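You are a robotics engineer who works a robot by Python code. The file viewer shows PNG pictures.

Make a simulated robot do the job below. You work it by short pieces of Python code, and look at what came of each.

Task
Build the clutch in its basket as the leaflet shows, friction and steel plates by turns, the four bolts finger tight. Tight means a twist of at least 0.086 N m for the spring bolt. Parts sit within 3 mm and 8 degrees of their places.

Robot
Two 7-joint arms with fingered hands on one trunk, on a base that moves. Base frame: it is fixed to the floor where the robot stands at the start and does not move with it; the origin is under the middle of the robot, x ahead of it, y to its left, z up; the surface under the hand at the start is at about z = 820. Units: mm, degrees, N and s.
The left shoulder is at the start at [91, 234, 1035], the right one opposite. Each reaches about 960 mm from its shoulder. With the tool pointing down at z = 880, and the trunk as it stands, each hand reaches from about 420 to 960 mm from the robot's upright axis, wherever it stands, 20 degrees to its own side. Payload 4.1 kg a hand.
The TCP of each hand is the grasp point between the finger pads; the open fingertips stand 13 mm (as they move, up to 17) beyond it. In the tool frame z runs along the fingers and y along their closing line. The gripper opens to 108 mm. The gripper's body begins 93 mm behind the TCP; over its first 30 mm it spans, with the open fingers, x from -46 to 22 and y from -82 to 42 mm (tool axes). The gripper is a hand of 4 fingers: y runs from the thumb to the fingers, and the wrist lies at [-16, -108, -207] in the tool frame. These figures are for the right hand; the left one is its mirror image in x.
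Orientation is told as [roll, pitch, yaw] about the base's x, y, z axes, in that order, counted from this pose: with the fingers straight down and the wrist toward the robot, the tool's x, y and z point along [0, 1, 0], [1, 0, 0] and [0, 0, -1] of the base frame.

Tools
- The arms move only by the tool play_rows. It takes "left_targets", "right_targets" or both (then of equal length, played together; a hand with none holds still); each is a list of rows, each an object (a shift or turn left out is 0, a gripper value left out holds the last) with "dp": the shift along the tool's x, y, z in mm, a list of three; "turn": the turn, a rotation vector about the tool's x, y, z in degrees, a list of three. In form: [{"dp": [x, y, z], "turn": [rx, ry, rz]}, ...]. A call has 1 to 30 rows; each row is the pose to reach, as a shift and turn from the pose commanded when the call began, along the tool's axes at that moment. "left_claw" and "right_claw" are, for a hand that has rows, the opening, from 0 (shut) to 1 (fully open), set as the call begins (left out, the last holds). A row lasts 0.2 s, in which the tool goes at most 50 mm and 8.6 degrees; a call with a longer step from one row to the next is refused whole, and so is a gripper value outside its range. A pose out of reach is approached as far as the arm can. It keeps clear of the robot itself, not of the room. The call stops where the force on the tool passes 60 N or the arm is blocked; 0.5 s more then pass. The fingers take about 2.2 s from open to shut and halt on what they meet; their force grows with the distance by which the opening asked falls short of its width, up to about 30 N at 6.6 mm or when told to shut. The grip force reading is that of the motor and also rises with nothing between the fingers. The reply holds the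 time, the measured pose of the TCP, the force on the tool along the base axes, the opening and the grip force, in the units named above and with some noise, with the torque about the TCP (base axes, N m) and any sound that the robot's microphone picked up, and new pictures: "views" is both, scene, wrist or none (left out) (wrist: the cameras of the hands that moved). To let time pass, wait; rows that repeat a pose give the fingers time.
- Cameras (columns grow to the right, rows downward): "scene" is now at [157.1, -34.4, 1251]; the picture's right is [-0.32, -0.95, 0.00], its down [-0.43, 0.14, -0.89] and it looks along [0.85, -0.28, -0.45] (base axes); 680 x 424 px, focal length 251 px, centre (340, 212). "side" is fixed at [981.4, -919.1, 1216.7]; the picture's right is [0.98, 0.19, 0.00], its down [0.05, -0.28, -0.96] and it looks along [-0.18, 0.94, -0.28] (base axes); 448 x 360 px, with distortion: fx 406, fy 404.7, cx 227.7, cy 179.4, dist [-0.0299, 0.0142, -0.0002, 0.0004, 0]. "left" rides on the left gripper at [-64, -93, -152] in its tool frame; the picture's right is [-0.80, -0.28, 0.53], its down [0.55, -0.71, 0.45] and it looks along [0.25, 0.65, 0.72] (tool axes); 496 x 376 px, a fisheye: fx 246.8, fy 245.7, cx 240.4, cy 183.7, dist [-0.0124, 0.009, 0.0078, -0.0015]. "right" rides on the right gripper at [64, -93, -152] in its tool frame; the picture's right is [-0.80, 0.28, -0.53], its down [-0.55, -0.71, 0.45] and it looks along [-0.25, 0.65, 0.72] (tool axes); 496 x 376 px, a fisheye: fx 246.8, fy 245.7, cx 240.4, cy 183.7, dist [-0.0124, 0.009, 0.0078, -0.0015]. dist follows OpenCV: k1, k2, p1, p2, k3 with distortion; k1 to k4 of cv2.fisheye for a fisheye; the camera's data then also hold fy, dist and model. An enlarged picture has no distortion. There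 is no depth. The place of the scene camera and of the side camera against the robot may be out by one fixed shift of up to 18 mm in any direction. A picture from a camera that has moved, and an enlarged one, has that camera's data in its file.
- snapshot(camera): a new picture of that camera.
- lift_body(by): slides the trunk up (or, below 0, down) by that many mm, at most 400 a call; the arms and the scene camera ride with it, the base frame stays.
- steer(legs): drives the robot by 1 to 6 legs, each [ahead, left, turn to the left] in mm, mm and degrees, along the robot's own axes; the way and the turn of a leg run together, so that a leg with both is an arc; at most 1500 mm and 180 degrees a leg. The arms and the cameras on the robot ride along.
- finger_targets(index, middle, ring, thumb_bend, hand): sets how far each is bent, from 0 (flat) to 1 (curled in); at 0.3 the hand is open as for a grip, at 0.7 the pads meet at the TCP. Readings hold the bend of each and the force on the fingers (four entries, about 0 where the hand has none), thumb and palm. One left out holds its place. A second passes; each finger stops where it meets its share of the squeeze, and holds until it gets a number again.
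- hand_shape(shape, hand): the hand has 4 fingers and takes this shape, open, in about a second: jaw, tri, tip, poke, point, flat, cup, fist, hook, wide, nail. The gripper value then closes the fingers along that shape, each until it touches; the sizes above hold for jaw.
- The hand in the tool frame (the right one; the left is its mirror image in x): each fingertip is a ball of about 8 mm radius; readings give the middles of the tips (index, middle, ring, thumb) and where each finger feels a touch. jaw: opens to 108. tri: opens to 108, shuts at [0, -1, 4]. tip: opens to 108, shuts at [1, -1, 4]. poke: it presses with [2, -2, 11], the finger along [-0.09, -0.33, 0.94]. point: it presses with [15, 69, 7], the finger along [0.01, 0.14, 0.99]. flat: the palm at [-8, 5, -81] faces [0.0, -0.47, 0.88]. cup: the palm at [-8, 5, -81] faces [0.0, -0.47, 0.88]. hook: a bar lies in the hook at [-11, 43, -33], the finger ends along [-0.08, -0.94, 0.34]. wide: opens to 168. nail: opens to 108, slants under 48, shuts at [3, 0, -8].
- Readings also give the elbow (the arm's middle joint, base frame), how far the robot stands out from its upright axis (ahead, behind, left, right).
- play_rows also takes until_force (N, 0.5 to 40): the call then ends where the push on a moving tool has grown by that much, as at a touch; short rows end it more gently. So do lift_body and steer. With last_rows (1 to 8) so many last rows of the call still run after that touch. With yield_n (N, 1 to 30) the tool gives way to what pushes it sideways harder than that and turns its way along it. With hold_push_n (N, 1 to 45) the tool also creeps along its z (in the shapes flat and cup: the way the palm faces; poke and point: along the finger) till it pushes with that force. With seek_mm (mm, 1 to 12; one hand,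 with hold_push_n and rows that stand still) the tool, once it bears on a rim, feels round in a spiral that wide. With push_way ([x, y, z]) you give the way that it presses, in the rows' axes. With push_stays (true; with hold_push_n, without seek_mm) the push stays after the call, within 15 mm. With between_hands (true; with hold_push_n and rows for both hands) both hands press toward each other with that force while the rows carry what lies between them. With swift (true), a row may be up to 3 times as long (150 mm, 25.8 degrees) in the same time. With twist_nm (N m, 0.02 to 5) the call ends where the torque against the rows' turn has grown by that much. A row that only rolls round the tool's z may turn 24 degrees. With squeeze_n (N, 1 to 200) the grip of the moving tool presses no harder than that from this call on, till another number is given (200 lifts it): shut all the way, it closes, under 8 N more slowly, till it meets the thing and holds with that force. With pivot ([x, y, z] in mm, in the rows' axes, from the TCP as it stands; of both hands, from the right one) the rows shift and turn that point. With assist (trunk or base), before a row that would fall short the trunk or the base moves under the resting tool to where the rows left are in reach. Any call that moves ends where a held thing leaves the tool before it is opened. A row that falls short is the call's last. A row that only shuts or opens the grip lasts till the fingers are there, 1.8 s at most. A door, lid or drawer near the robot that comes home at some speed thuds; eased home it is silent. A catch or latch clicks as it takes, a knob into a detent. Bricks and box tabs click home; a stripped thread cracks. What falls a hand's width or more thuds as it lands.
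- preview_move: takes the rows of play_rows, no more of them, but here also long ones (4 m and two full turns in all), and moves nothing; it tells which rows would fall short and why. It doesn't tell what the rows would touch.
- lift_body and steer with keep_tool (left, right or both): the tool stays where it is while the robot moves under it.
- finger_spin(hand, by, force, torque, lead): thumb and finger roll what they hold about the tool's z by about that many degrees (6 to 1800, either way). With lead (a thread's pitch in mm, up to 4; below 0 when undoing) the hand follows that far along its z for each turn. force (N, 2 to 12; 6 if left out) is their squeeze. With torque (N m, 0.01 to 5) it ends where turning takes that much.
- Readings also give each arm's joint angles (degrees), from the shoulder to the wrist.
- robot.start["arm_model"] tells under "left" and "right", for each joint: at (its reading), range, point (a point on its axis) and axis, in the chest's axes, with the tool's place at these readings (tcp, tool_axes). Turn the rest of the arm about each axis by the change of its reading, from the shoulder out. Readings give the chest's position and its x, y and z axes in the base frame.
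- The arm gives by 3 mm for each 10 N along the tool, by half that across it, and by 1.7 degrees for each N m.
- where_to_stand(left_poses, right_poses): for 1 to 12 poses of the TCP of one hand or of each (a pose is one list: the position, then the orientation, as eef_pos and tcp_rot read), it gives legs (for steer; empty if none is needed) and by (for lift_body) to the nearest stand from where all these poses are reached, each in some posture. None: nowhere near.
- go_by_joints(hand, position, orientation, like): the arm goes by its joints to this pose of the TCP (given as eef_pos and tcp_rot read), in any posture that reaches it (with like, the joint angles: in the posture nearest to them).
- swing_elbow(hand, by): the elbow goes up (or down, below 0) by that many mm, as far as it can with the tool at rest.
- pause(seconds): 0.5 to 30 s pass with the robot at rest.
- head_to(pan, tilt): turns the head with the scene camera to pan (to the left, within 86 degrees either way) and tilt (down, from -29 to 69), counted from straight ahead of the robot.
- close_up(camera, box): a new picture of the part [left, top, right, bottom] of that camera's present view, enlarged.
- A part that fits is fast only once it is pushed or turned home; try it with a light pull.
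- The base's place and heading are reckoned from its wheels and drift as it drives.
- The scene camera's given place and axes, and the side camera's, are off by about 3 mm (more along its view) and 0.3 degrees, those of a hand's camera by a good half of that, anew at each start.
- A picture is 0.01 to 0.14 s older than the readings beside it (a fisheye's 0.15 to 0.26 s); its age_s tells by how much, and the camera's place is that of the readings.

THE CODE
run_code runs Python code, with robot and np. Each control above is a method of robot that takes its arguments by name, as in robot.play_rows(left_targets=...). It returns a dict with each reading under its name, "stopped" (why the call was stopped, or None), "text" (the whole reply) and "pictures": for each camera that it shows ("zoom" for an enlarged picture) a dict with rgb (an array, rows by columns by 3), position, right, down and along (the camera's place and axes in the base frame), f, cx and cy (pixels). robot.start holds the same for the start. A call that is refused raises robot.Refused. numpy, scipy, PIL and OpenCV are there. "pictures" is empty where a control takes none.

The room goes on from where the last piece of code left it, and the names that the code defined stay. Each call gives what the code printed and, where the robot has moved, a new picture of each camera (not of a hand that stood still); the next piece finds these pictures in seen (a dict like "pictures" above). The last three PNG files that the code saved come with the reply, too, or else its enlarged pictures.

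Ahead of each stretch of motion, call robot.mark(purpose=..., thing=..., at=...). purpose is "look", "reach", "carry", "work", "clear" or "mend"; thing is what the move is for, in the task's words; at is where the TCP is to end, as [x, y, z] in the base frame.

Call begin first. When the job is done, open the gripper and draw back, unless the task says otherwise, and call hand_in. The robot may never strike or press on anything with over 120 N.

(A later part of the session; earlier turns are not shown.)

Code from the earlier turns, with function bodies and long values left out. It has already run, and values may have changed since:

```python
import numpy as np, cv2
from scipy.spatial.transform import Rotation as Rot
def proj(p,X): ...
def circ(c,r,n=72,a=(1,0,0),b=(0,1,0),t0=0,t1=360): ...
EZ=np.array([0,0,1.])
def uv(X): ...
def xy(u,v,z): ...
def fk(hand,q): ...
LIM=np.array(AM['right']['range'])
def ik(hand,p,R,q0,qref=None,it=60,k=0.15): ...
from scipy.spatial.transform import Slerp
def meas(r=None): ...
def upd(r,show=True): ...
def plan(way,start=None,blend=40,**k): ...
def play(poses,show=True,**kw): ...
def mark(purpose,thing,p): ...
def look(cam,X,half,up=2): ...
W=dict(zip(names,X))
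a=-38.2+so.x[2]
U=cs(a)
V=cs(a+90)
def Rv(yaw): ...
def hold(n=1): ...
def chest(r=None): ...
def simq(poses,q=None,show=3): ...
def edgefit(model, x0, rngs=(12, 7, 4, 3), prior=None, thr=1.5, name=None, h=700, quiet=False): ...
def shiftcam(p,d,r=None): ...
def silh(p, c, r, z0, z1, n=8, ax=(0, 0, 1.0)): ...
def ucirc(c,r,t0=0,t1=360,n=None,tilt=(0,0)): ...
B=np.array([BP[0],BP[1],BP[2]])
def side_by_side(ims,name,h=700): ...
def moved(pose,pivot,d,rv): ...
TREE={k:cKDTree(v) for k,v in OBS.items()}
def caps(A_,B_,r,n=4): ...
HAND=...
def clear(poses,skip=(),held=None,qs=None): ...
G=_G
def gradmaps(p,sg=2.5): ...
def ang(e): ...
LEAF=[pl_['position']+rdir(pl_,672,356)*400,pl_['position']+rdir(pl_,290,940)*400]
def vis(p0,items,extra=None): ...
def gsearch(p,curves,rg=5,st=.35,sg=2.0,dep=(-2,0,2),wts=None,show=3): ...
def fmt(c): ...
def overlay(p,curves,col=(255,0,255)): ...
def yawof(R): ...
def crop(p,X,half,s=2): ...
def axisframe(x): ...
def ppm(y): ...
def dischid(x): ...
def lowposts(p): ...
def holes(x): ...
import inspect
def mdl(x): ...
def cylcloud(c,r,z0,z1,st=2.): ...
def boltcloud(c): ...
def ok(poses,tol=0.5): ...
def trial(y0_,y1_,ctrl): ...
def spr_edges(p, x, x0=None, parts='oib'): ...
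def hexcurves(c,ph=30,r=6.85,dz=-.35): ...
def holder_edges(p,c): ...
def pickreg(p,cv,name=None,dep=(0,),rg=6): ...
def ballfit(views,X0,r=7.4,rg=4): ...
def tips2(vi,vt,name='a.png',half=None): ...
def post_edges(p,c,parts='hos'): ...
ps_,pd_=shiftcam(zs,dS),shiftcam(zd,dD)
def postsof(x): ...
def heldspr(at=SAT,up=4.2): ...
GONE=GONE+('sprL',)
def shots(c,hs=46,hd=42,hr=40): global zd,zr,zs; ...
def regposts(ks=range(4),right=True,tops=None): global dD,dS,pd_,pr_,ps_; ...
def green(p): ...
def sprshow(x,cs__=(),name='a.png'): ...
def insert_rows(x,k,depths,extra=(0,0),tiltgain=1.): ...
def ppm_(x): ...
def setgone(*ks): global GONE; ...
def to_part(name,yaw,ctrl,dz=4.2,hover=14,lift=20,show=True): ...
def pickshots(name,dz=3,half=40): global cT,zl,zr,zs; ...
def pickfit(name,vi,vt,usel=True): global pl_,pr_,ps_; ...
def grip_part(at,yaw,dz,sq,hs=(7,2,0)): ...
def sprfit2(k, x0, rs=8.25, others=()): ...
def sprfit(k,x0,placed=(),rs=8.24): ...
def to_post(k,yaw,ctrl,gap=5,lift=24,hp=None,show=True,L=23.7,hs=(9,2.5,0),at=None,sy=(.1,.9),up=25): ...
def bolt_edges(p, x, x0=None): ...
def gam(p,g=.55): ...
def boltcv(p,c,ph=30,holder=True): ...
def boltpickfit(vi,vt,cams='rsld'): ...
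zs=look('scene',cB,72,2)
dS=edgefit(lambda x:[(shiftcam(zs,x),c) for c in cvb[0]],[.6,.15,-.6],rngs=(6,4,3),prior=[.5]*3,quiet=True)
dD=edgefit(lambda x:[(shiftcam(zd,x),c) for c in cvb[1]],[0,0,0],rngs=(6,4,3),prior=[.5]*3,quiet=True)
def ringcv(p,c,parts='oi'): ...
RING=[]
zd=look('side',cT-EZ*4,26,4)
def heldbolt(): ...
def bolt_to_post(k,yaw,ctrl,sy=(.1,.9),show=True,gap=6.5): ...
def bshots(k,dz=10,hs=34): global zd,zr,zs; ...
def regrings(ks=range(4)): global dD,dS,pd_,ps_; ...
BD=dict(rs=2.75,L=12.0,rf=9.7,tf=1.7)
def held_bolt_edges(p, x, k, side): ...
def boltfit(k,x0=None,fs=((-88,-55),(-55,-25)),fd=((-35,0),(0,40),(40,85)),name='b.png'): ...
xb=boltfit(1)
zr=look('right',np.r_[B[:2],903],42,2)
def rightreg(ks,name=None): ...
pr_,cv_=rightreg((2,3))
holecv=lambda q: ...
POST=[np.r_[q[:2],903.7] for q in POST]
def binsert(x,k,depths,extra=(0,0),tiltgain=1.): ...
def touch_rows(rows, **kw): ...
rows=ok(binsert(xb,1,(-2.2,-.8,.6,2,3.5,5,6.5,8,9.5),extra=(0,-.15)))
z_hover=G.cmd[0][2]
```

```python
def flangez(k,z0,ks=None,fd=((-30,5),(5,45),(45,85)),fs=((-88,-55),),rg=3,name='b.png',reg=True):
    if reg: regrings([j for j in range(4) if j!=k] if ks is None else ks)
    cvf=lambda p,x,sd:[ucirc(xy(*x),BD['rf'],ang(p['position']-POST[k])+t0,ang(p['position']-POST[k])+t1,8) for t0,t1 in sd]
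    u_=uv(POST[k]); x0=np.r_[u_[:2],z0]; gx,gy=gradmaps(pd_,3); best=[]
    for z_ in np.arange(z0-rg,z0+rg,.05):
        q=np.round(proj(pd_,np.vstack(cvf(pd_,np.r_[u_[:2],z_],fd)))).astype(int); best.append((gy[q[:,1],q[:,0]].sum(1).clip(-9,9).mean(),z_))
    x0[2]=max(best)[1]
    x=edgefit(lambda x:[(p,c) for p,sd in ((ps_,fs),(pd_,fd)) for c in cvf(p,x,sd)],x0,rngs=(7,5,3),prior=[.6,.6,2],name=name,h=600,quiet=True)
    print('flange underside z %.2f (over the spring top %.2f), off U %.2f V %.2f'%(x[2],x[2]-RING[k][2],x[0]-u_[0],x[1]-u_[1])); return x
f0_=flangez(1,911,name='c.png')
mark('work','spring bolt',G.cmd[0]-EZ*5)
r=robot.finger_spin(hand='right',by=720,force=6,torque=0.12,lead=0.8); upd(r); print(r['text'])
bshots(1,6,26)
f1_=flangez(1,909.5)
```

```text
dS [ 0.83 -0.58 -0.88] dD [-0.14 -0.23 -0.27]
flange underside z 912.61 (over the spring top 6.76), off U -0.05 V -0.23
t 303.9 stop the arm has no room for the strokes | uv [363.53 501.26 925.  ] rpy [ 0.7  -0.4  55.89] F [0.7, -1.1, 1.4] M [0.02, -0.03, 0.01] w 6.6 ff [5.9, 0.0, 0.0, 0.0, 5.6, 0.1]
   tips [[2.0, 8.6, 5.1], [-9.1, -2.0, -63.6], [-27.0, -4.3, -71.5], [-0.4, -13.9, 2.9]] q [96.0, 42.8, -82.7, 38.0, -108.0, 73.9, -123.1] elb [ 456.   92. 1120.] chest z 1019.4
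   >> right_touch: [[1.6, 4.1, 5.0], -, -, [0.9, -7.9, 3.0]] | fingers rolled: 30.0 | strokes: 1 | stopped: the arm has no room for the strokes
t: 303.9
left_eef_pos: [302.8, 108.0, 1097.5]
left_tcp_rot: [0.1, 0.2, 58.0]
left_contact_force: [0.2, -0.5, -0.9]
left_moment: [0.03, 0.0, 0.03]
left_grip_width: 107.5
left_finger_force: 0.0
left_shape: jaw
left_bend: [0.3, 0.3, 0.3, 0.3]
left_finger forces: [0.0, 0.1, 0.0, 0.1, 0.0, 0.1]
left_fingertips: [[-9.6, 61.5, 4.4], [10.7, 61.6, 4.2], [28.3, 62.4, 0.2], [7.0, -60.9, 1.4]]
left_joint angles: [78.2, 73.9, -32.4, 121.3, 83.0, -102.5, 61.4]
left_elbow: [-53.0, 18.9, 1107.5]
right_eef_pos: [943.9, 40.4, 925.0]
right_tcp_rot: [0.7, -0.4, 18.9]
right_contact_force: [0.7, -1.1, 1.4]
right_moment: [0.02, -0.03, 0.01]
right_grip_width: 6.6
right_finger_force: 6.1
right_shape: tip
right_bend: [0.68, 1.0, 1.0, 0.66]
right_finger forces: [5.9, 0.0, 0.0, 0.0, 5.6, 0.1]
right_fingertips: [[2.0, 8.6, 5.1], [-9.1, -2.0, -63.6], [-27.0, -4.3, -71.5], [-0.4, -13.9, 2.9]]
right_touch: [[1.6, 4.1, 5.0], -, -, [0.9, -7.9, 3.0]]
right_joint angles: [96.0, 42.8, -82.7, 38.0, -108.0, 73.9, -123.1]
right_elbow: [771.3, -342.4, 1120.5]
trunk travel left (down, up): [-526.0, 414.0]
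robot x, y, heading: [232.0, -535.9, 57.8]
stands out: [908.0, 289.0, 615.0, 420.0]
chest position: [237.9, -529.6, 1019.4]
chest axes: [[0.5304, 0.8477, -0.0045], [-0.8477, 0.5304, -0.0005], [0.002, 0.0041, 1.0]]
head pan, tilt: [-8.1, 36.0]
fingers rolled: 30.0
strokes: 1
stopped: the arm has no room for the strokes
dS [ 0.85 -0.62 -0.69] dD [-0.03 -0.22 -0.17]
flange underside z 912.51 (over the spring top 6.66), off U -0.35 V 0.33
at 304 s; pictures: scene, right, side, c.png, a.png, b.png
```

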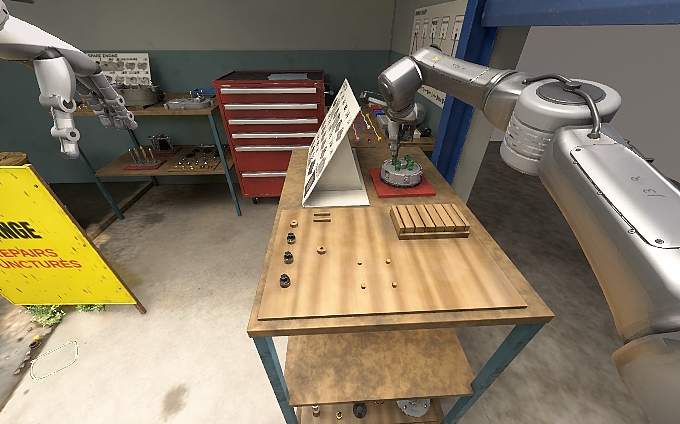

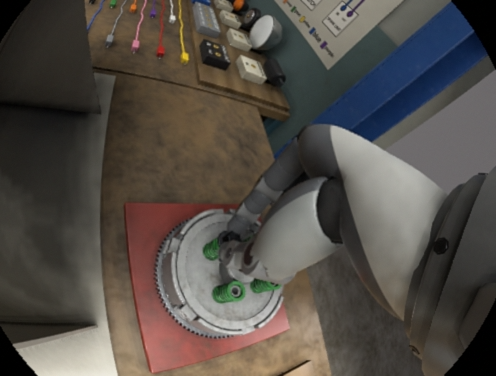

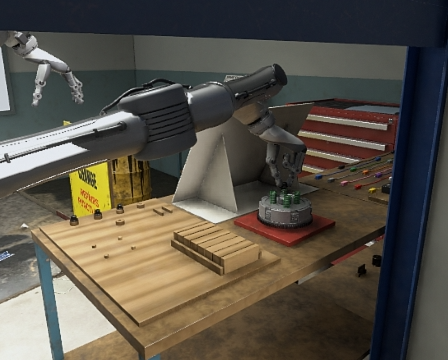

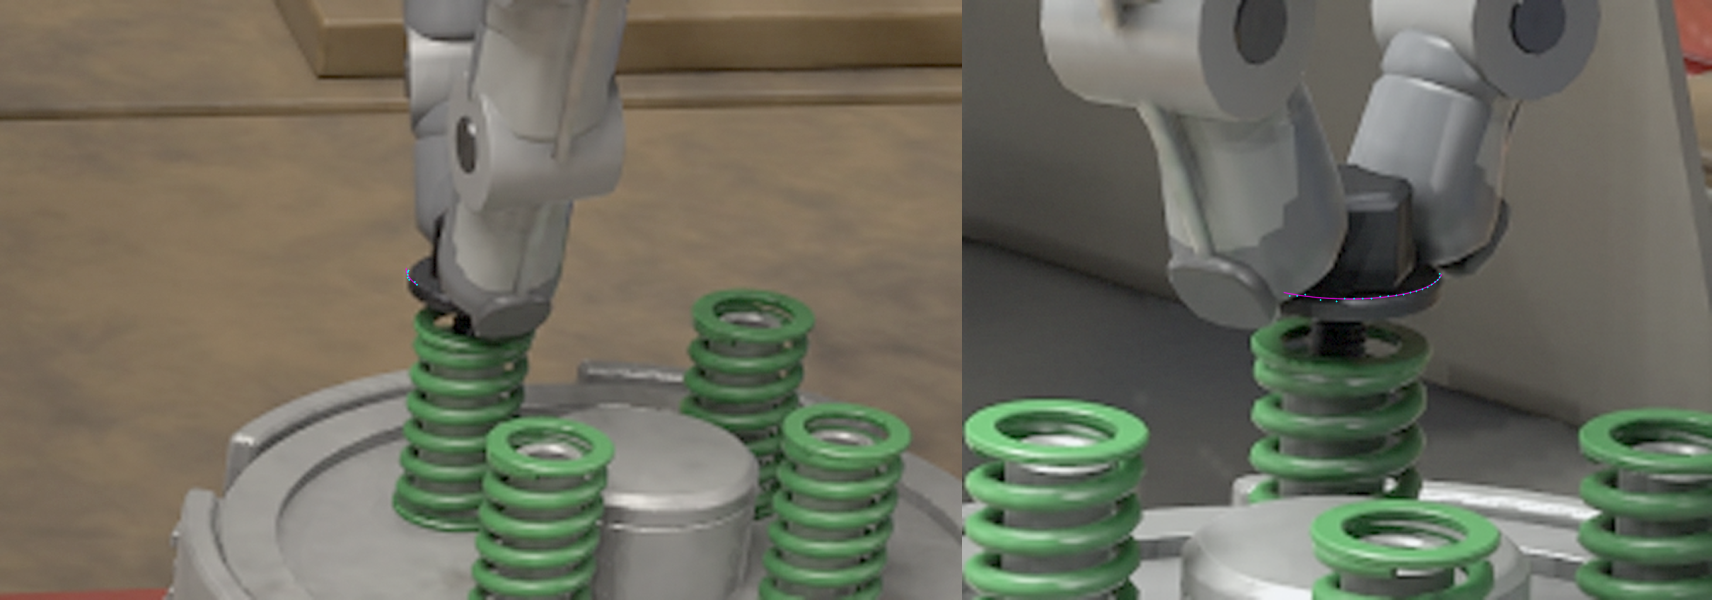

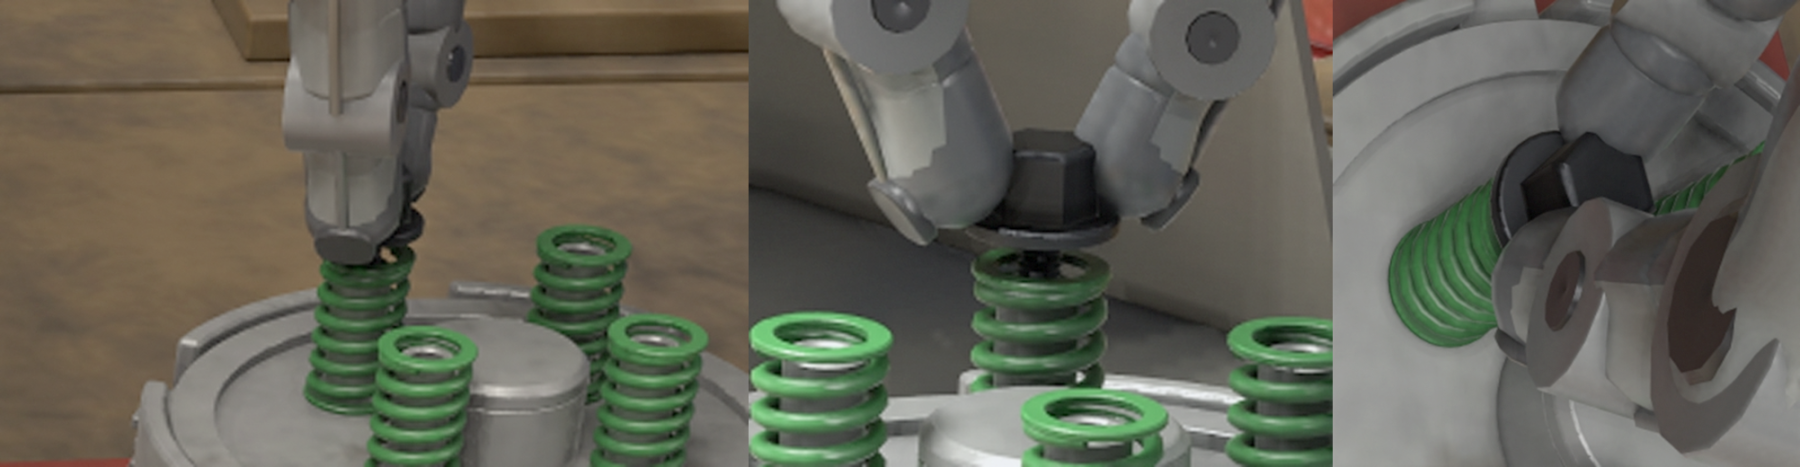

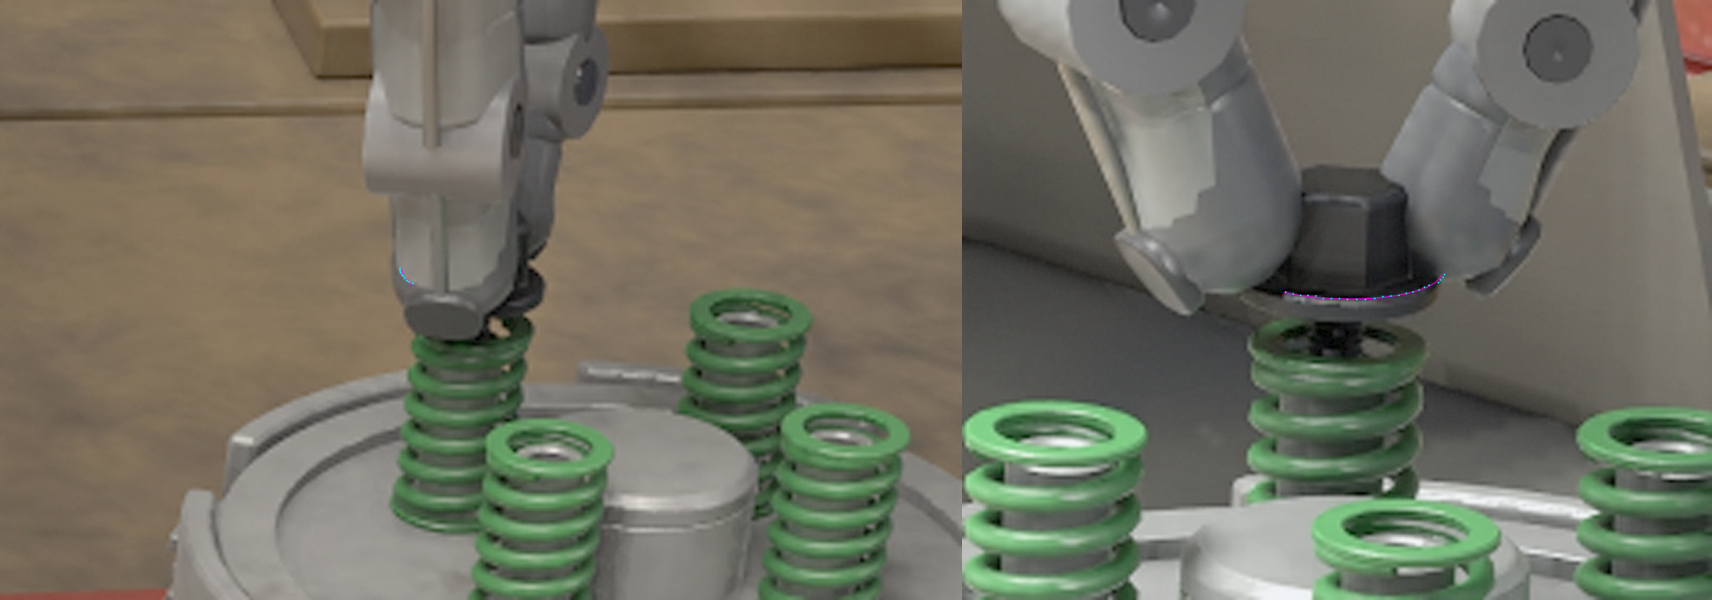

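```python
G.cmd=meas()
print('robot',uv(np.array([232.0,-535.9,0])).round(),'heading',57.8-a); print(LIM if not isinstance(LIM,dict) else LIM['right'])
c_h,R_h=chest(); Pj=fk('right',np.array(G.r['right_joint angles']))[2]@R_h.T+c_h; print(np.array([uv(p) for p in Pj]).round())
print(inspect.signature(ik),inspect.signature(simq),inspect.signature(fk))
for k,t in TREE.items():
    if k in ('leaflet','door','table'): D_=np.array([uv(p) for p in t.data[::7]]); print(k,D_.min(0).round(),D_.max(0).round())
for k in range(4):
    print('post',k,[(y,clear([(np.r_[POST[k][:2],921.],Rv(y))],skip=[s for s in TREE if s!='leaflet']).get(('hand','leaflet'),('>35',))[0]) for y in (20,30,40,50,60,70)])
print(HAND[HAND[:,2]<-100].round())
side_by_side([gam(look('scene',xy(260,470,1060),170,2))['rgb'],gam(look('side',xy(260,470,1060),170,2))['rgb']],'a.png',650)
```

```text
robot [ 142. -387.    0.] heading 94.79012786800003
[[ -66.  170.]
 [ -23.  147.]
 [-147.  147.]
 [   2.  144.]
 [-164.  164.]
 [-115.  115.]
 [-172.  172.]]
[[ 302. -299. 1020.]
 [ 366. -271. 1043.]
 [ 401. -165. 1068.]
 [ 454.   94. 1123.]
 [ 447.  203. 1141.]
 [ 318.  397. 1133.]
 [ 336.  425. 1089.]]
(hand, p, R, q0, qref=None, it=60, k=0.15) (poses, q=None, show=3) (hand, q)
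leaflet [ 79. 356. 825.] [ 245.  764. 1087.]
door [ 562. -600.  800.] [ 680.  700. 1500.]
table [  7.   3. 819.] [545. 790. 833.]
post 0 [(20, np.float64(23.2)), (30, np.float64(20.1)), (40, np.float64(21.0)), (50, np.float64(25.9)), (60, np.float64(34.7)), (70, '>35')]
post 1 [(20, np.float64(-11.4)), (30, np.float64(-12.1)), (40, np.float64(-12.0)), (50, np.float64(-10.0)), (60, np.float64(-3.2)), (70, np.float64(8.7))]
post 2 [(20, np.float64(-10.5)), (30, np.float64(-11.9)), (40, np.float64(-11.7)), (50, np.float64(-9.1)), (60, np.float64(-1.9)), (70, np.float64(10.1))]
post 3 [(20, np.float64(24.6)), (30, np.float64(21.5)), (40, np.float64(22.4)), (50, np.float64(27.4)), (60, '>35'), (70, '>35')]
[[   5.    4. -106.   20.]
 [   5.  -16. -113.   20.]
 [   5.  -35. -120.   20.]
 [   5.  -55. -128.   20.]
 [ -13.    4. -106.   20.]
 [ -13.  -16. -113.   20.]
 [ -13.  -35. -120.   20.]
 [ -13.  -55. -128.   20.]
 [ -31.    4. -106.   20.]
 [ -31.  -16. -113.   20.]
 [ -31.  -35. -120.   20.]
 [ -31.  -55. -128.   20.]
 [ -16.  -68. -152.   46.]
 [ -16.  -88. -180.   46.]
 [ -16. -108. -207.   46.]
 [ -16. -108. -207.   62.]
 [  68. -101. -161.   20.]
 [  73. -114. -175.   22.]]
at 304 s; pictures: a.png
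```

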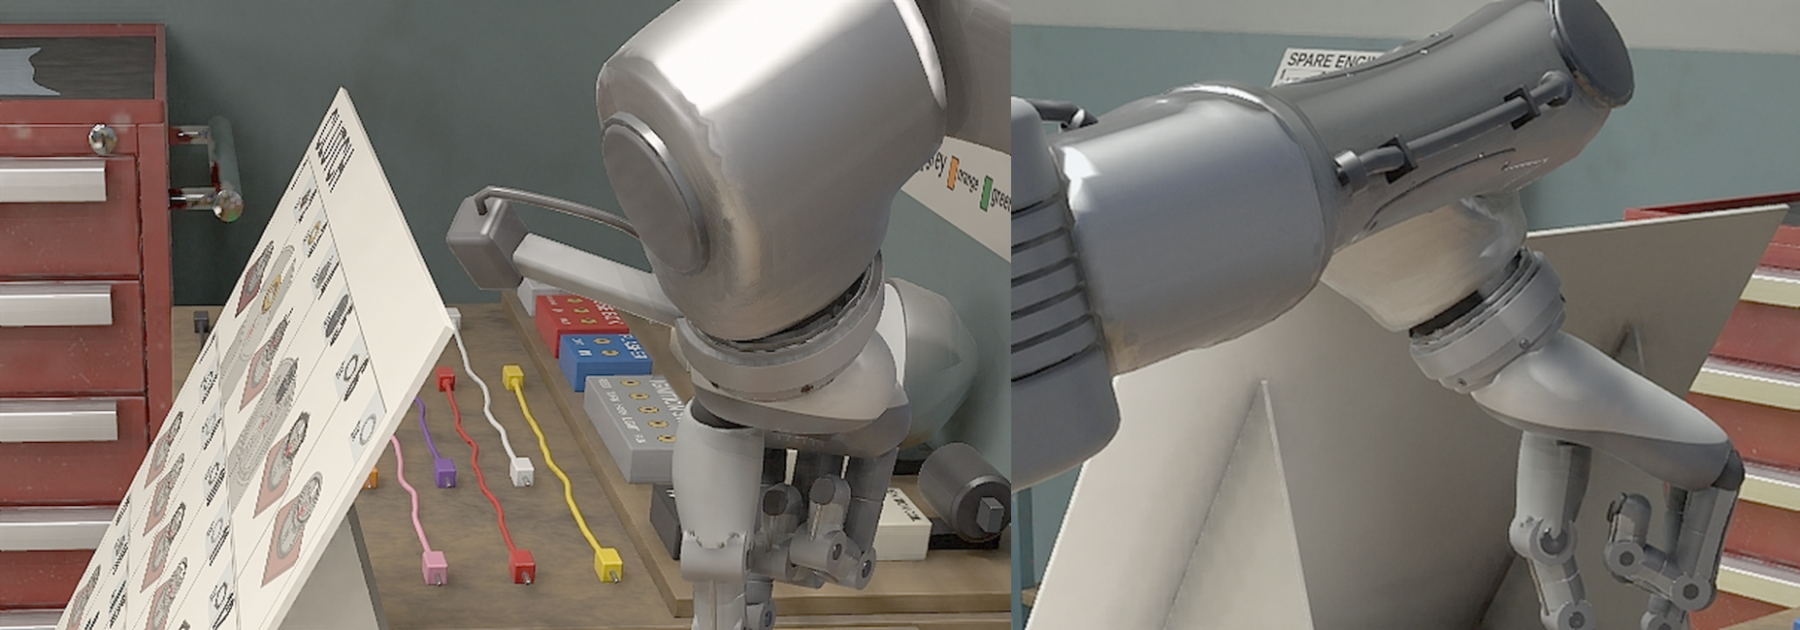

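```python
print(np.round([uv(p) for p in LEAF],1) if np.ndim(LEAF)==2 and len(LEAF)<12 else np.shape(LEAF))
def flipq(q): q=np.array(q,float).copy(); q[4]+=180; q[5]*=-1; q[6]+=180; return q
qn=np.array(G.r['right_joint angles']); qf=flipq(qn); print(qf, (fk('right',qf)[0]-fk('right',qn)[0]).round(1))
def sweep(k,q0,y_from,y_to,z=922.):
    ys=np.arange(y_from,y_to+.01*np.sign(y_to-y_from),5*np.sign(y_to-y_from)); pre=[(G.cmd[0]*(1-f)+np.r_[POST[k][:2],z]*f,Rv(56*(1-f)+y_from*f)) for f in np.linspace(0,1,8)]
    o=simq(pre+[(np.r_[POST[k][:2],z],Rv(y)) for y in ys],q=q0,show=0)[8:]; return ys,o
for k in range(4):
    print('post',k)
    for yt in (160,0):
        ys,o=sweep(k,qf,80,yt); print('  ',[(int(y),int(o_[0][3])) for y,o_ in zip(ys,o) if o_[3]<.3][::2],'last ok',[int(y) for y,o_ in zip(ys,o) if o_[3]<.3][-1], 'elbow',[np.round(o_[1]).astype(int).tolist() for o_ in o[::5]])
```

```text
[[ 175.7  317.  1108.4]
 [ 113.6  310.3 1013.6]]
[ 96.   42.8 -82.7  38.   72.  -73.9  56.9] [  21.4 -110.4   65.6]
post 0
   [(80, 67), (90, 66), (100, 64), (110, 60), (120, 53), (130, 43)] last ok 135 elbow [[529, 72, 1098], [538, 69, 1092], [501, 86, 1086], [391, 104, 1118]]
   [(80, 67), (70, 66), (60, 64), (50, 60), (40, 54), (30, 45), (20, 27)] last ok 20 elbow [[529, 72, 1098], [491, 87, 1100], [421, 105, 1093], [376, 105, 1119]]
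post 1
   [(80, 68), (90, 67), (100, 66), (110, 62), (120, 57), (130, 48), (140, 33)] last ok 140 elbow [[510, 80, 1099], [524, 76, 1093], [496, 88, 1085], [423, 106, 1084]]
   [(80, 68), (70, 66), (60, 64), (50, 59), (40, 53), (30, 44)] last ok 25 elbow [[510, 80, 1099], [469, 94, 1100], [395, 108, 1093], [286, 103, 1071]]
post 2
   [(80, 81), (90, 81), (100, 80), (110, 77), (120, 73), (130, 67), (140, 60), (150, 50), (160, 35)] last ok 160 elbow [[549, 61, 1105], [565, 53, 1100], [553, 61, 1091], [497, 87, 1085]]
   [(80, 81), (70, 80), (60, 78), (50, 75), (40, 70), (30, 65), (20, 57), (10, 47), (0, 26)] last ok 0 elbow [[549, 61, 1105], [511, 78, 1108], [457, 97, 1105], [370, 110, 1092]]
post 3
   [(80, 80), (90, 80), (100, 78), (110, 75), (120, 71), (130, 64), (140, 56), (150, 45)] last ok 155 elbow [[567, 50, 1104], [580, 43, 1100], [565, 54, 1090], [495, 88, 1088]]
   [(80, 80), (70, 80), (60, 78), (50, 75), (40, 71), (30, 65), (20, 58), (10, 49), (0, 32)] last ok 0 elbow [[567, 50, 1104], [534, 68, 1107], [482, 90, 1105], [401, 108, 1093]]
at 304 s; pictures: none, as the robot has not moved
```

```python
def fkb(q):
    c_,R_c=chest(); o=fk('right',np.array(q,float)); return c_+R_c@o[0],R_c@o[1],o[2]@R_c.T+c_
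def jpath(q0,q1,n=25,show=True):
    qs=[q0+(q1-q0)*s for s in np.linspace(0,1,n)]; F_=[fkb(q) for q in qs]; Pp=np.array([f[0] for f in F_]); A_,B__=Pp[0],Pp[-1]; t=np.clip((Pp-A_)@(B__-A_)/np.sum((B__-A_)**2),0,1)
    dev=np.linalg.norm(Pp-(A_+t[:,None]*(B__-A_)),axis=1).max(); sink=min(A_[2],B__[2])-Pp[:,2].min()
    out={}
    for i,(f,q) in enumerate(zip(F_,qs)):
        S=np.vstack([np.c_[f[0]+HAND[:,:3]@f[1].T,HAND[:,3]],caps(f[2][1],f[2][3],55,7),caps(f[2][3],f[2][5],50,7),[list(f[2][3])+[68]],[list(f[2][5])+[62]]])
        for k,t_ in TREE.items():
            if k in GONE: continue
            d=(t_.query(S[:,:3])[0]-S[:,3]).min()
            if d<out.get(k,(120,))[0]: out[k]=(round(float(d)),i)
    if show: print('dev %.0f sink %.0f'%(dev,sink),out); print(np.array([uv(p) for p in Pp[::3]]).round().astype(int).tolist())
    return dev,sink,out
def qfor(pose,q0,start=None,n=14):
    s=G.cmd if start is None else start; sl=Slerp([0,1],Rot.from_matrix([s[1],pose[1]]))
    o=simq([(s[0]*(1-f)+pose[0]*f,sl(f).as_matrix()) for f in np.linspace(0,1,n)],q=q0,show=0); return o[-1][0],o[-1][3]
for Suv,Sy in (((370,470,960),85),((340,330,960),95),((300,250,950),100),((260,170,950),110)):
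    S0_=(xy(*Suv),Rv(Sy)); qS,e1=qfor(S0_,qn)
    for nm_ in ('b2','b4'):
        E_=(np.array(W[nm_])[:3]+EZ*75,Rv(120)); qE,e2=qfor(E_,flipq(qS),S0_)
        print(Suv,nm_,qS.round(),qE.round(),round(e1,2),round(e2,2)); jpath(qS,qE)
```

```text
(370, 470, 960) b2 [  93.   54.  -76.   51.  -98.   66. -151.] [ 95.  46. -77. 120.  65. -72.  76.] 0.0 0.0
dev 343 sink 0 {'leaflet': (-8, 5), 'door': (64, 0), 'table': (85, 24), 'basket': (45, 0), 'post0': (50, 0), 'post1': (43, 0), 'post2': (42, 0), 'post3': (49, 0), 'boss': (53, 0), 'b2': (63, 24), 'b3': (75, 24), 'b4': (117, 24)}
[[370, 470, 960], [194, 450, 1024], [81, 408, 1124], [40, 384, 1212], [38, 388, 1243], [41, 395, 1204], [38, 371, 1117], [40, 305, 1015], [63, 207, 927]]
(370, 470, 960) b4 [  93.   54.  -76.   51.  -98.   66. -151.] [ 98.  45. -76. 139.  64. -81.  94.] 0.0 0.0
dev 368 sink 0 {'leaflet': (-17, 4), 'door': (64, 0), 'table': (85, 24), 'basket': (45, 0), 'post0': (50, 0), 'post1': (43, 0), 'post2': (42, 0), 'post3': (49, 0), 'boss': (53, 0), 'b3': (75, 24), 'b2': (118, 24), 'b4': (63, 24)}
[[370, 470, 960], [175, 440, 1030], [52, 376, 1135], [6, 331, 1223], [-4, 317, 1249], [-9, 304, 1203], [-11, 259, 1112], [7, 180, 1011], [63, 88, 927]]
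(340, 330, 960) b2 [  94.   71.  -77.   88.  -98.   67. -138.] [ 97.  46. -79. 121.  65. -70.  77.] 0.0 0.0
dev 302 sink 0 {'leaflet': (19, 3), 'door': (12, 0), 'table': (85, 24), 'rack': (90, 0), 'basket': (105, 0), 'post2': (113, 0), 'post3': (120, 0), 'b2': (63, 24), 'b3': (75, 24), 'b4': (117, 24)}
[[340, 330, 960], [180, 282, 1010], [79, 241, 1102], [37, 240, 1187], [30, 273, 1221], [32, 308, 1189], [35, 314, 1109], [42, 277, 1012], [63, 207, 927]]
(340, 330, 960) b4 [  94.   71.  -77.   88.  -98.   67. -138.] [100.  46. -78. 139.  64. -79.  95.] 0.0 0.0
dev 315 sink 0 {'leaflet': (26, 2), 'door': (12, 2), 'table': (85, 24), 'rack': (90, 0), 'basket': (105, 0), 'post2': (113, 0), 'post3': (120, 0), 'b3': (75, 24), 'b4': (63, 24), 'b2': (118, 24)}
[[340, 330, 960], [166, 267, 1013], [60, 205, 1108], [15, 183, 1192], [1, 197, 1220], [-4, 212, 1182], [-3, 198, 1100], [16, 152, 1007], [63, 88, 927]]
(300, 250, 950) b2 [  96.   74.  -77.  105.  -99.   68. -129.] [ 98.  46. -80. 121.  66. -70.  77.] 0.0 0.0
dev 284 sink 0 {'leaflet': (87, 1), 'door': (1, 0), 'table': (85, 24), 'rack': (79, 0), 'b2': (63, 24), 'b3': (75, 24), 'b4': (117, 24)}
[[300, 250, 950], [157, 187, 993], [65, 146, 1083], [22, 155, 1168], [12, 204, 1206], [16, 256, 1180], [24, 280, 1105], [38, 261, 1012], [63, 207, 927]]
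(300, 250, 950) b4 [  96.   74.  -77.  105.  -99.   68. -129.] [101.  46. -79. 139.  65. -78.  95.] 0.0 0.0
dev 286 sink 0 {'leaflet': (89, 1), 'door': (1, 3), 'table': (85, 24), 'rack': (79, 0), 'b3': (75, 24), 'b4': (63, 24), 'b2': (118, 24)}
[[300, 250, 950], [147, 170, 995], [52, 108, 1086], [8, 96, 1170], [-7, 125, 1202], [-11, 158, 1171], [-6, 163, 1095], [16, 136, 1006], [63, 88, 927]]
(260, 170, 950) b2 [  98.   75.  -76.  118.  -97.   67. -126.] [ 98.  47. -80. 121.  66. -69.  78.] 0.0 0.0
dev 292 sink 0 {'door': (-8, 0), 'table': (85, 24), 'rack': (98, 0), 'b2': (63, 24), 'b3': (75, 24), 'leaflet': (119, 24), 'b4': (117, 24)}
[[260, 170, 950], [138, 96, 992], [55, 59, 1081], [14, 80, 1167], [1, 144, 1204], [4, 213, 1178], [15, 252, 1104], [34, 248, 1012], [63, 207, 927]]
(260, 170, 950) b4 [  98.   75.  -76.  118.  -97.   67. -126.] [101.  46. -79. 139.  65. -78.  96.] 0.0 0.0
dev 281 sink 0 {'door': (-8, 1), 'table': (85, 24), 'rack': (98, 0), 'b3': (75, 24), 'b4': (63, 24), 'b2': (118, 24)}
[[260, 170, 950], [131, 78, 993], [49, 19, 1082], [7, 20, 1165], [-10, 65, 1197], [-16, 113, 1166], [-8, 135, 1092], [16, 123, 1005], [63, 88, 927]]
at 304 s; pictures: none, as the robot has not moved
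```

```python
def pitched(yaw,pit): 
    R_=Rv(yaw); return R_@Rot.from_euler('x',-pit,degrees=True).as_matrix()
print('tool z when pitched',np.round([pitched(110,45)[:,2]@e for e in (U,V,EZ)],2))
res_=[]
for Suv in ((250,270,1000),(220,240,1010),(200,260,1020),(230,220,1000),(170,230,1030)):
  for Sy,Sp in ((110,45),(120,50),(125,40)):
    S0_=(xy(*Suv),pitched(Sy,Sp)); mid=(xy(365,440,960),pitched(80,5)); qm,_=qfor(mid,qn); qS,e1=qfor(S0_,qm,mid)
    for Euv,Ey,Ep in (((90,220,1010),130,40),((110,200,1020),135,45)):
        E_=(xy(*Euv),pitched(Ey,Ep)); qE,e2=qfor(E_,flipq(qS),S0_)
        dev,sink,out=jpath(qS,qE,n=17,show=False)
        print(Suv,Sy,Sp,Euv,qS.round().astype(int),qE.round().astype(int),round(e1,1),round(e2,1),round(dev),round(sink),{k:v[0] for k,v in out.items()})
```

```text
tool z when pitched [-0.24  0.66 -0.71]
(250, 270, 1000) 110 45 (90, 220, 1010) [  89   79  -71  130 -155   56  -92] [ 83  61 -78 133  12 -53  91] 0.0 0.0 195 40 {'leaflet': 85, 'door': 24, 'table': 116, 'b3': 117, 'b4': 117}
(250, 270, 1000) 110 45 (110, 200, 1020) [  89   79  -71  130 -155   56  -92] [ 78  66 -75 136   4 -45  93] 0.0 0.0 163 42 {'leaflet': 85, 'door': 24, 'table': 111, 'b3': 118, 'b4': 114}
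(250, 270, 1000) 120 50 (90, 220, 1010) [  79   82  -65  129 -163   40  -92] [ 80  60 -74 133  13 -55  87] 0.0 0.0 196 25 {'leaflet': 87, 'door': 56}
(250, 270, 1000) 120 50 (110, 200, 1020) [  79   82  -65  129 -163   40  -92] [ 75  65 -71 136   6 -46  89] 0.0 0.0 161 28 {'leaflet': 87, 'door': 56}
(250, 270, 1000) 125 40 (90, 220, 1010) [  84   83  -69  119 -134   28 -117] [ 76  58 -68 133  15 -57  82] 0.0 0.0 200 0 {'leaflet': 80, 'door': 37}
(250, 270, 1000) 125 40 (110, 200, 1020) [  84   83  -69  119 -134   28 -117] [ 70  63 -65 136   9 -48  83] 0.0 0.0 166 0 {'leaflet': 80, 'door': 37}
(220, 240, 1010) 110 45 (90, 220, 1010) [  93   75  -72  135 -153   64  -90] [ 84  61 -79 133  12 -53  92] 0.0 0.0 223 52 {'leaflet': 102, 'door': 10, 'table': 111, 'b3': 110, 'b4': 105}
(220, 240, 1010) 110 45 (110, 200, 1020) [  93   75  -72  135 -153   64  -90] [ 79  66 -76 135   3 -45  94] 0.0 0.0 192 56 {'leaflet': 102, 'door': 10, 'table': 105, 'b3': 110, 'b4': 104}
(220, 240, 1010) 120 50 (90, 220, 1010) [  84   80  -66  135 -162   48  -91] [ 81  60 -75 133  13 -54  89] 0.0 0.0 218 37 {'leaflet': 102, 'door': 40}
(220, 240, 1010) 120 50 (110, 200, 1020) [  84   80  -66  135 -162   48  -91] [ 76  65 -73 136   5 -46  91] 0.0 0.0 185 40 {'leaflet': 102, 'door': 40}
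(220, 240, 1010) 125 40 (90, 220, 1010) [  88   81  -68  125 -137   36 -110] [ 78  58 -71 133  14 -56  85] 0.0 0.0 214 6 {'leaflet': 92, 'door': 25}
(220, 240, 1010) 125 40 (110, 200, 1020) [  88   81  -68  125 -137   36 -110] [ 72  64 -67 136   8 -47  85] 0.0 0.0 180 8 {'leaflet': 92, 'door': 25}
(200, 260, 1020) 110 45 (90, 220, 1010) [  95   71  -72  130 -153   63  -91] [ 84  61 -79 133  12 -53  91] 0.0 0.0 217 42 {'leaflet': 78, 'door': 6, 'b3': 110, 'b4': 109, 'table': 120}
(200, 260, 1020) 110 45 (110, 200, 1020) [  95   71  -72  130 -153   63  -91] [ 79  66 -76 135   3 -45  94] 0.0 0.0 185 56 {'leaflet': 78, 'door': 6, 'b3': 108, 'b4': 104, 'table': 113}
(200, 260, 1020) 120 50 (90, 220, 1010) [  86   76  -67  130 -160   48  -93] [ 81  60 -75 133  13 -54  88] 0.0 0.0 215 27 {'leaflet': 77, 'door': 37}
(200, 260, 1020) 120 50 (110, 200, 1020) [  86   76  -67  130 -160   48  -93] [ 76  65 -72 136   5 -46  90] 0.0 0.0 182 40 {'leaflet': 77, 'door': 37}
(200, 260, 1020) 125 40 (90, 220, 1010) [  89   77  -69  121 -136   37 -112] [ 78  58 -70 133  15 -56  84] 0.0 0.0 213 0 {'leaflet': 68, 'door': 21}
(200, 260, 1020) 125 40 (110, 200, 1020) [  89   77  -69  121 -136   37 -112] [ 71  63 -67 136   8 -48  85] 0.0 0.0 180 8 {'leaflet': 68, 'door': 21}
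(230, 220, 1000) 110 45 (90, 220, 1010) [  92   77  -72  139 -155   66  -88] [ 84  61 -79 133  11 -53  92] 0.0 0.0 233 53 {'door': 11, 'table': 100, 'b3': 111, 'b4': 100}
(230, 220, 1000) 110 45 (110, 200, 1020) [  92   77  -72  139 -155   66  -88] [ 79  67 -77 135   3 -45  94] 0.0 0.0 204 57 {'door': 11, 'table': 94, 'b3': 112, 'b4': 100}
(230, 220, 1000) 120 50 (90, 220, 1010) [  82   82  -66  139 -163   50  -88] [ 82  60 -76 133  13 -54  89] 0.0 0.0 224 39 {'door': 43, 'table': 116, 'b4': 118}
(230, 220, 1000) 120 50 (110, 200, 1020) [  82   82  -66  139 -163   50  -88] [ 77  66 -74 136   5 -45  91] 0.0 0.0 193 41 {'door': 43, 'table': 112, 'b4': 118}
(230, 220, 1000) 125 40 (90, 220, 1010) [  86   84  -68  130 -140   37 -107] [ 78  59 -71 133  14 -56  85] 0.0 0.0 216 7 {'leaflet': 115, 'door': 29}
(230, 220, 1000) 125 40 (110, 200, 1020) [  86   84  -68  130 -140   37 -107] [ 73  64 -68 136   8 -47  86] 0.0 0.0 183 9 {'leaflet': 115, 'door': 29}
(170, 230, 1030) 110 45 (90, 220, 1010) [  99   67  -72  133 -150   71  -89] [ 85  61 -80 133  11 -53  93] 0.0 0.0 244 47 {'leaflet': 109, 'door': -7, 'b3': 109, 'b4': 99, 'table': 114}
(170, 230, 1030) 110 45 (110, 200, 1020) [  99   67  -72  133 -150   71  -89] [ 80  67 -77 135   2 -44  95] 0.0 0.0 213 60 {'leaflet': 109, 'door': -7, 'b3': 106, 'table': 109, 'b4': 100}
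(170, 230, 1030) 120 50 (90, 220, 1010) [  90   72  -68  134 -158   57  -91] [ 82  60 -76 133  12 -54  89] 0.0 0.0 240 29 {'leaflet': 108, 'door': 22, 'b4': 115}
(170, 230, 1030) 120 50 (110, 200, 1020) [  90   72  -68  134 -158   57  -91] [ 77  66 -74 136   4 -45  91] 0.0 0.0 208 44 {'leaflet': 108, 'door': 22, 'b4': 114}
(170, 230, 1030) 125 40 (90, 220, 1010) [  93   74  -68  125 -137   45 -107] [ 79  59 -72 133  14 -55  86] 0.0 0.0 232 0 {'leaflet': 100, 'door': 9}
(170, 230, 1030) 125 40 (110, 200, 1020) [  93   74  -68  125 -137   45 -107] [ 73  64 -69 136   7 -47  86] 0.0 0.0 200 6 {'leaflet': 100, 'door': 9}
at 304 s; pictures: none, as the robot has not moved
```

```python
c_h,R_h=chest()
def fkq(q): o=fk('right',q); return c_h+R_h@o[0],R_h@o[1],o[2]@R_h.T+c_h
def clr(f):
    S=np.vstack([np.c_[f[0]+HAND[:,:3]@f[1].T,HAND[:,3]],caps(f[2][1],f[2][3],55,5),caps(f[2][3],f[2][5],50,5),[list(f[2][3])+[68]],[list(f[2][5])+[62]]])
    Su=np.c_[(S[:,:3]-xy(0,0,0))@np.c_[U,V,EZ],S[:,3]]
    return (TREE['leaflet'].query(S[:,:3])[0]-S[:,3]).min(),(TREE['door'].query(S[:,:3])[0]-S[:,3]).min(),(Su[:,2]-Su[:,3]).min()-860,(Su[:,0]-Su[:,3]).min()+130
rang=lambda Ra,Rb_:np.degrees(Rot.from_matrix(Ra.T@Rb_).magnitude())
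LEAVE=(xy(360,440,955),Rv(85)); qL,_=qfor(LEAVE,qn)
HOV2=(np.array(W['b2'])[:3]+EZ*45,Rv(120)); qH,_=qfor(HOV2,flipq(qL),LEAVE); print(qL.round(),qH.round())
LR=np.array(LIM if not isinstance(LIM,dict) else LIM['right'])
def cost(x,v=False):
    qS,qE=x[:7],x[7:]; F_=[fkq(qS+(qE-qS)*s) for s in np.linspace(0,1,11)]; Pp=np.array([f[0] for f in F_]); A_,B__=Pp[0],Pp[-1]; t=np.clip((Pp-A_)@(B__-A_)/(np.sum((B__-A_)**2)+1),0,1)
    dev=np.linalg.norm(Pp-(A_+t[:,None]*(B__-A_)),axis=1).max(); sink=min(A_[2],B__[2])-Pp[:,2].min(); C_=np.array([clr(f) for f in F_]).min(0)
    n1=max(np.linalg.norm(A_-LEAVE[0])/44,rang(LEAVE[1],F_[0][1])/8); n2=max(np.linalg.norm(B__-HOV2[0])/44,rang(HOV2[1],F_[-1][1])/8)
    pen=max(0,dev-140)+max(0,sink-15)+max(0,90-C_[0])+max(0,55-C_[1])+max(0,60-C_[2])+max(0,60-C_[3])+2*max(0,22-qS[5])+2*max(0,qE[5]+22)+np.maximum(0,LR[:,0]+10-np.minimum(qS,qE)).sum()+np.maximum(0,np.maximum(qS,qE)-LR[:,1]+10).sum()
    if v: print('dev %.0f sink %.0f'%(dev,sink),C_.round(),'rows %.1f %.1f'%(n1,n2),uv(A_).round(),uv(B__).round())
    return pen*.3+n1+n2+np.abs(qE-qS).max()/40+.01*np.abs(qS[:3]-qL[:3]).sum()+.01*np.abs(qE[:3]-qH[:3]).sum()
x_=np.r_[82,78,-68,105,-110,25,-140, 80,58,-70,128,45,-30,60.]; rng=np.random.default_rng(0); best=cost(x_); sg=5
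import time; t0=time.time()
while time.time()-t0<25:
    y_=x_+rng.normal(size=14)*sg*(rng.random(14)<.35); cy=cost(y_)
    if cy<best: x_,best=y_,cy; sg=min(sg*1.3,6)
    else: sg=max(sg*.985,.6)
print(x_.round(),best); cost(x_,True); jpath(x_[:7],x_[7:])
```

```text
[  93.   58.  -77.   61. -100.   67. -144.] [ 93.  45. -80. 121.  61. -71.  78.]
[  76.   82.  -62.  106. -120.   55. -113.   84.   64.  -75.  124.   37.  -33.   74.] 12.831314770444862
dev 140 sink 0 [ 92.  65.  61. 215.] rows 2.7 4.5 [384. 325. 936.] [ 102.  251. 1006.]
dev 141 sink 0 {'door': (65, 0), 'table': (92, 0), 'rack': (63, 0), 'basket': (90, 0), 'post2': (111, 0), 'post3': (113, 0), 'leaflet': (92, 5)}
[[384, 325, 936], [262, 271, 962], [180, 226, 1024], [139, 209, 1090], [126, 220, 1135], [123, 244, 1143], [119, 264, 1116], [111, 268, 1066], [102, 251, 1006]]
at 304 s; pictures: none, as the robot has not moved
```

```python
fS=fkq(x_[:7]); print('S yaw',yawof(fS[1]),'tool z',np.round([fS[1][:,2]@e for e in (U,V,EZ)],2))
def leave_rows(S_):
    q_=G.cmd[0]; return plan([(q_+EZ*14,G.cmd[1]),(q_+EZ*30-V*16+U*3,Rv(68)),((q_+EZ*32)*.55+S_[0]*.45,Slerp([0,1],Rot.from_matrix([Rv(68),S_[1]]))(.55).as_matrix()),S_],blend=25,v=46,w=8.4,acc=12,v0=5,v1=12)
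def optE(qS,qE,T=8):
    rng=np.random.default_rng(1); best=cost(np.r_[qS,qE]); sg=4; t0=time.time()
    while time.time()-t0<T:
        y_=qE+rng.normal(size=7)*sg*(rng.random(7)<.45); cy=cost(np.r_[qS,y_])
        if cy<best: qE,best=y_,cy; sg=min(sg*1.3,6)
        else: sg=max(sg*.985,.6)
    return qE,best
cands={}
for key_,S_ in (('fk',(fS[0],fS[1])),('a',(xy(375,320,945),pitched(108,25))),('b',(xy(360,300,955),pitched(115,30)))):
    ps__=leave_rows(S_); o=simq(ps__,show=0); qS=o[-1][0]; qE,b_=optE(qS,x_[7:].copy(),6); cands[key_]=(S_,qS,qE)
    print(key_,len(ps__),qS.round(),qE.round(),round(b_,1),'err',round(max(o_[3] for o_ in o),2),fmt(clear(ps__[1:],skip=GONE,qs=[o_[0] for o_ in o[1:]]))); cost(np.r_[qS,qE],True)
```

```text
S yaw 84.18223165460529 tool z [-0.18  0.31 -0.93]
fk 9 [  88.   83.  -78.  106. -119.   50. -109.] [ 84.  64. -74. 124.  41. -35.  73.] 19.8 err 0.0 {'ha/leaflet': (12.7, 0), 'ha/door': (24.2, 5), 'ha/basket': (28.0, 0), 'ha/post0': (34.3, 0), 'ha/post1': (24.6, 0), 'ha/post2': (31.6, 0)}
dev 140 sink 0 [ 91.  30.  61. 216.] rows 2.7 4.3 [383. 325. 936.] [ 103.  251. 1002.]
a 10 [  85.   86.  -77.  107. -116.   35. -133.] [ 82.  77. -72. 132.  45. -30.  72.] 19.4 err 0.0 {'ha/leaflet': (14.2, 0), 'ha/door': (28.1, 4), 'ha/basket': (29.0, 0), 'ha/post1': (25.8, 0), 'ha/post2': (31.9, 0)}
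dev 140 sink 0 [ 90.  39.  69. 283.] rows 4.2 4.5 [375. 320. 945.] [ 170.  217. 1022.]
b 11 [  83.   90.  -76.  110. -116.   27. -136.] [ 82.  73. -73. 131.  36. -31.  78.] 19.0 err 0.0 {'ha/leaflet': (14.2, 0), 'ha/door': (28.0, 4), 'ha/basket': (29.1, 0), 'ha/post1': (25.8, 0), 'ha/post2': (31.9, 0)}
dev 139 sink 0 [ 91.  46.  78. 258.] rows 5.3 4.7 [360. 300. 955.] [ 145.  224. 1018.]
at 304 s; pictures: none, as the robot has not moved
```

```python
S_,qS,qE=cands['b']; poses=ok(leave_rows(S_))
mark('clear','spring bolt',S_[0])
r=play(hold(2),right_claw=0.2,show=False)
r=play(poses)
qS=np.array(G.r['right_joint angles']); c_h,R_h=chest(); qE,b_=optE(qS,qE,12); print(qS,qE.round(),b_); cost(np.r_[qS,qE],True); jpath(qS,qE)
side_by_side([gam(look('scene',POST[1]+EZ*4,30,2),.7)['rgb'],gam(look('side',POST[1]+EZ*4,30,2.5),.7)['rgb']],'a.png',560)
```

```text
t 308.7 stop None | uv [359.53 299.81 953.3 ] rpy [ -0.4  -29.9  115.19] F [-0.8, -0.6, 0.7] M [-0.01, 0.0, 0.0] w 20.6 ff [0.0, 0.0, 0.0, 0.0, 0.0, 0.1]
   tips [[-0.4, 18.7, 5.0], [-8.4, -3.8, -50.6], [-26.7, -8.6, -59.4], [-0.9, -20.3, 3.4]] q [81.4, 89.7, -73.9, 111.1, -116.6, 27.7, -135.6] elb [ 699.  -99. 1131.] chest z 1020.2
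   >> right joints allow a turn about the tool's z of: [340.0, 0.0]
[  81.4   89.7  -73.9  111.1 -116.6   27.7 -135.6] [ 82.  73. -73. 131.  36. -31.  76.] 18.235257120090456
dev 140 sink 0 [ 91.  48.  80. 266.] rows 5.3 4.7 [361. 295. 957.] [ 153.  227. 1022.]
dev 142 sink 0 {'door': (48, 1), 'table': (110, 0), 'rack': (81, 0), 'leaflet': (91, 19)}
[[361, 295, 957], [262, 241, 995], [202, 206, 1062], [180, 201, 1125], [181, 221, 1159], [185, 247, 1153], [183, 260, 1118], [171, 252, 1069], [153, 227, 1022]]
at 309 s; pictures: scene, right, side, a.png
```

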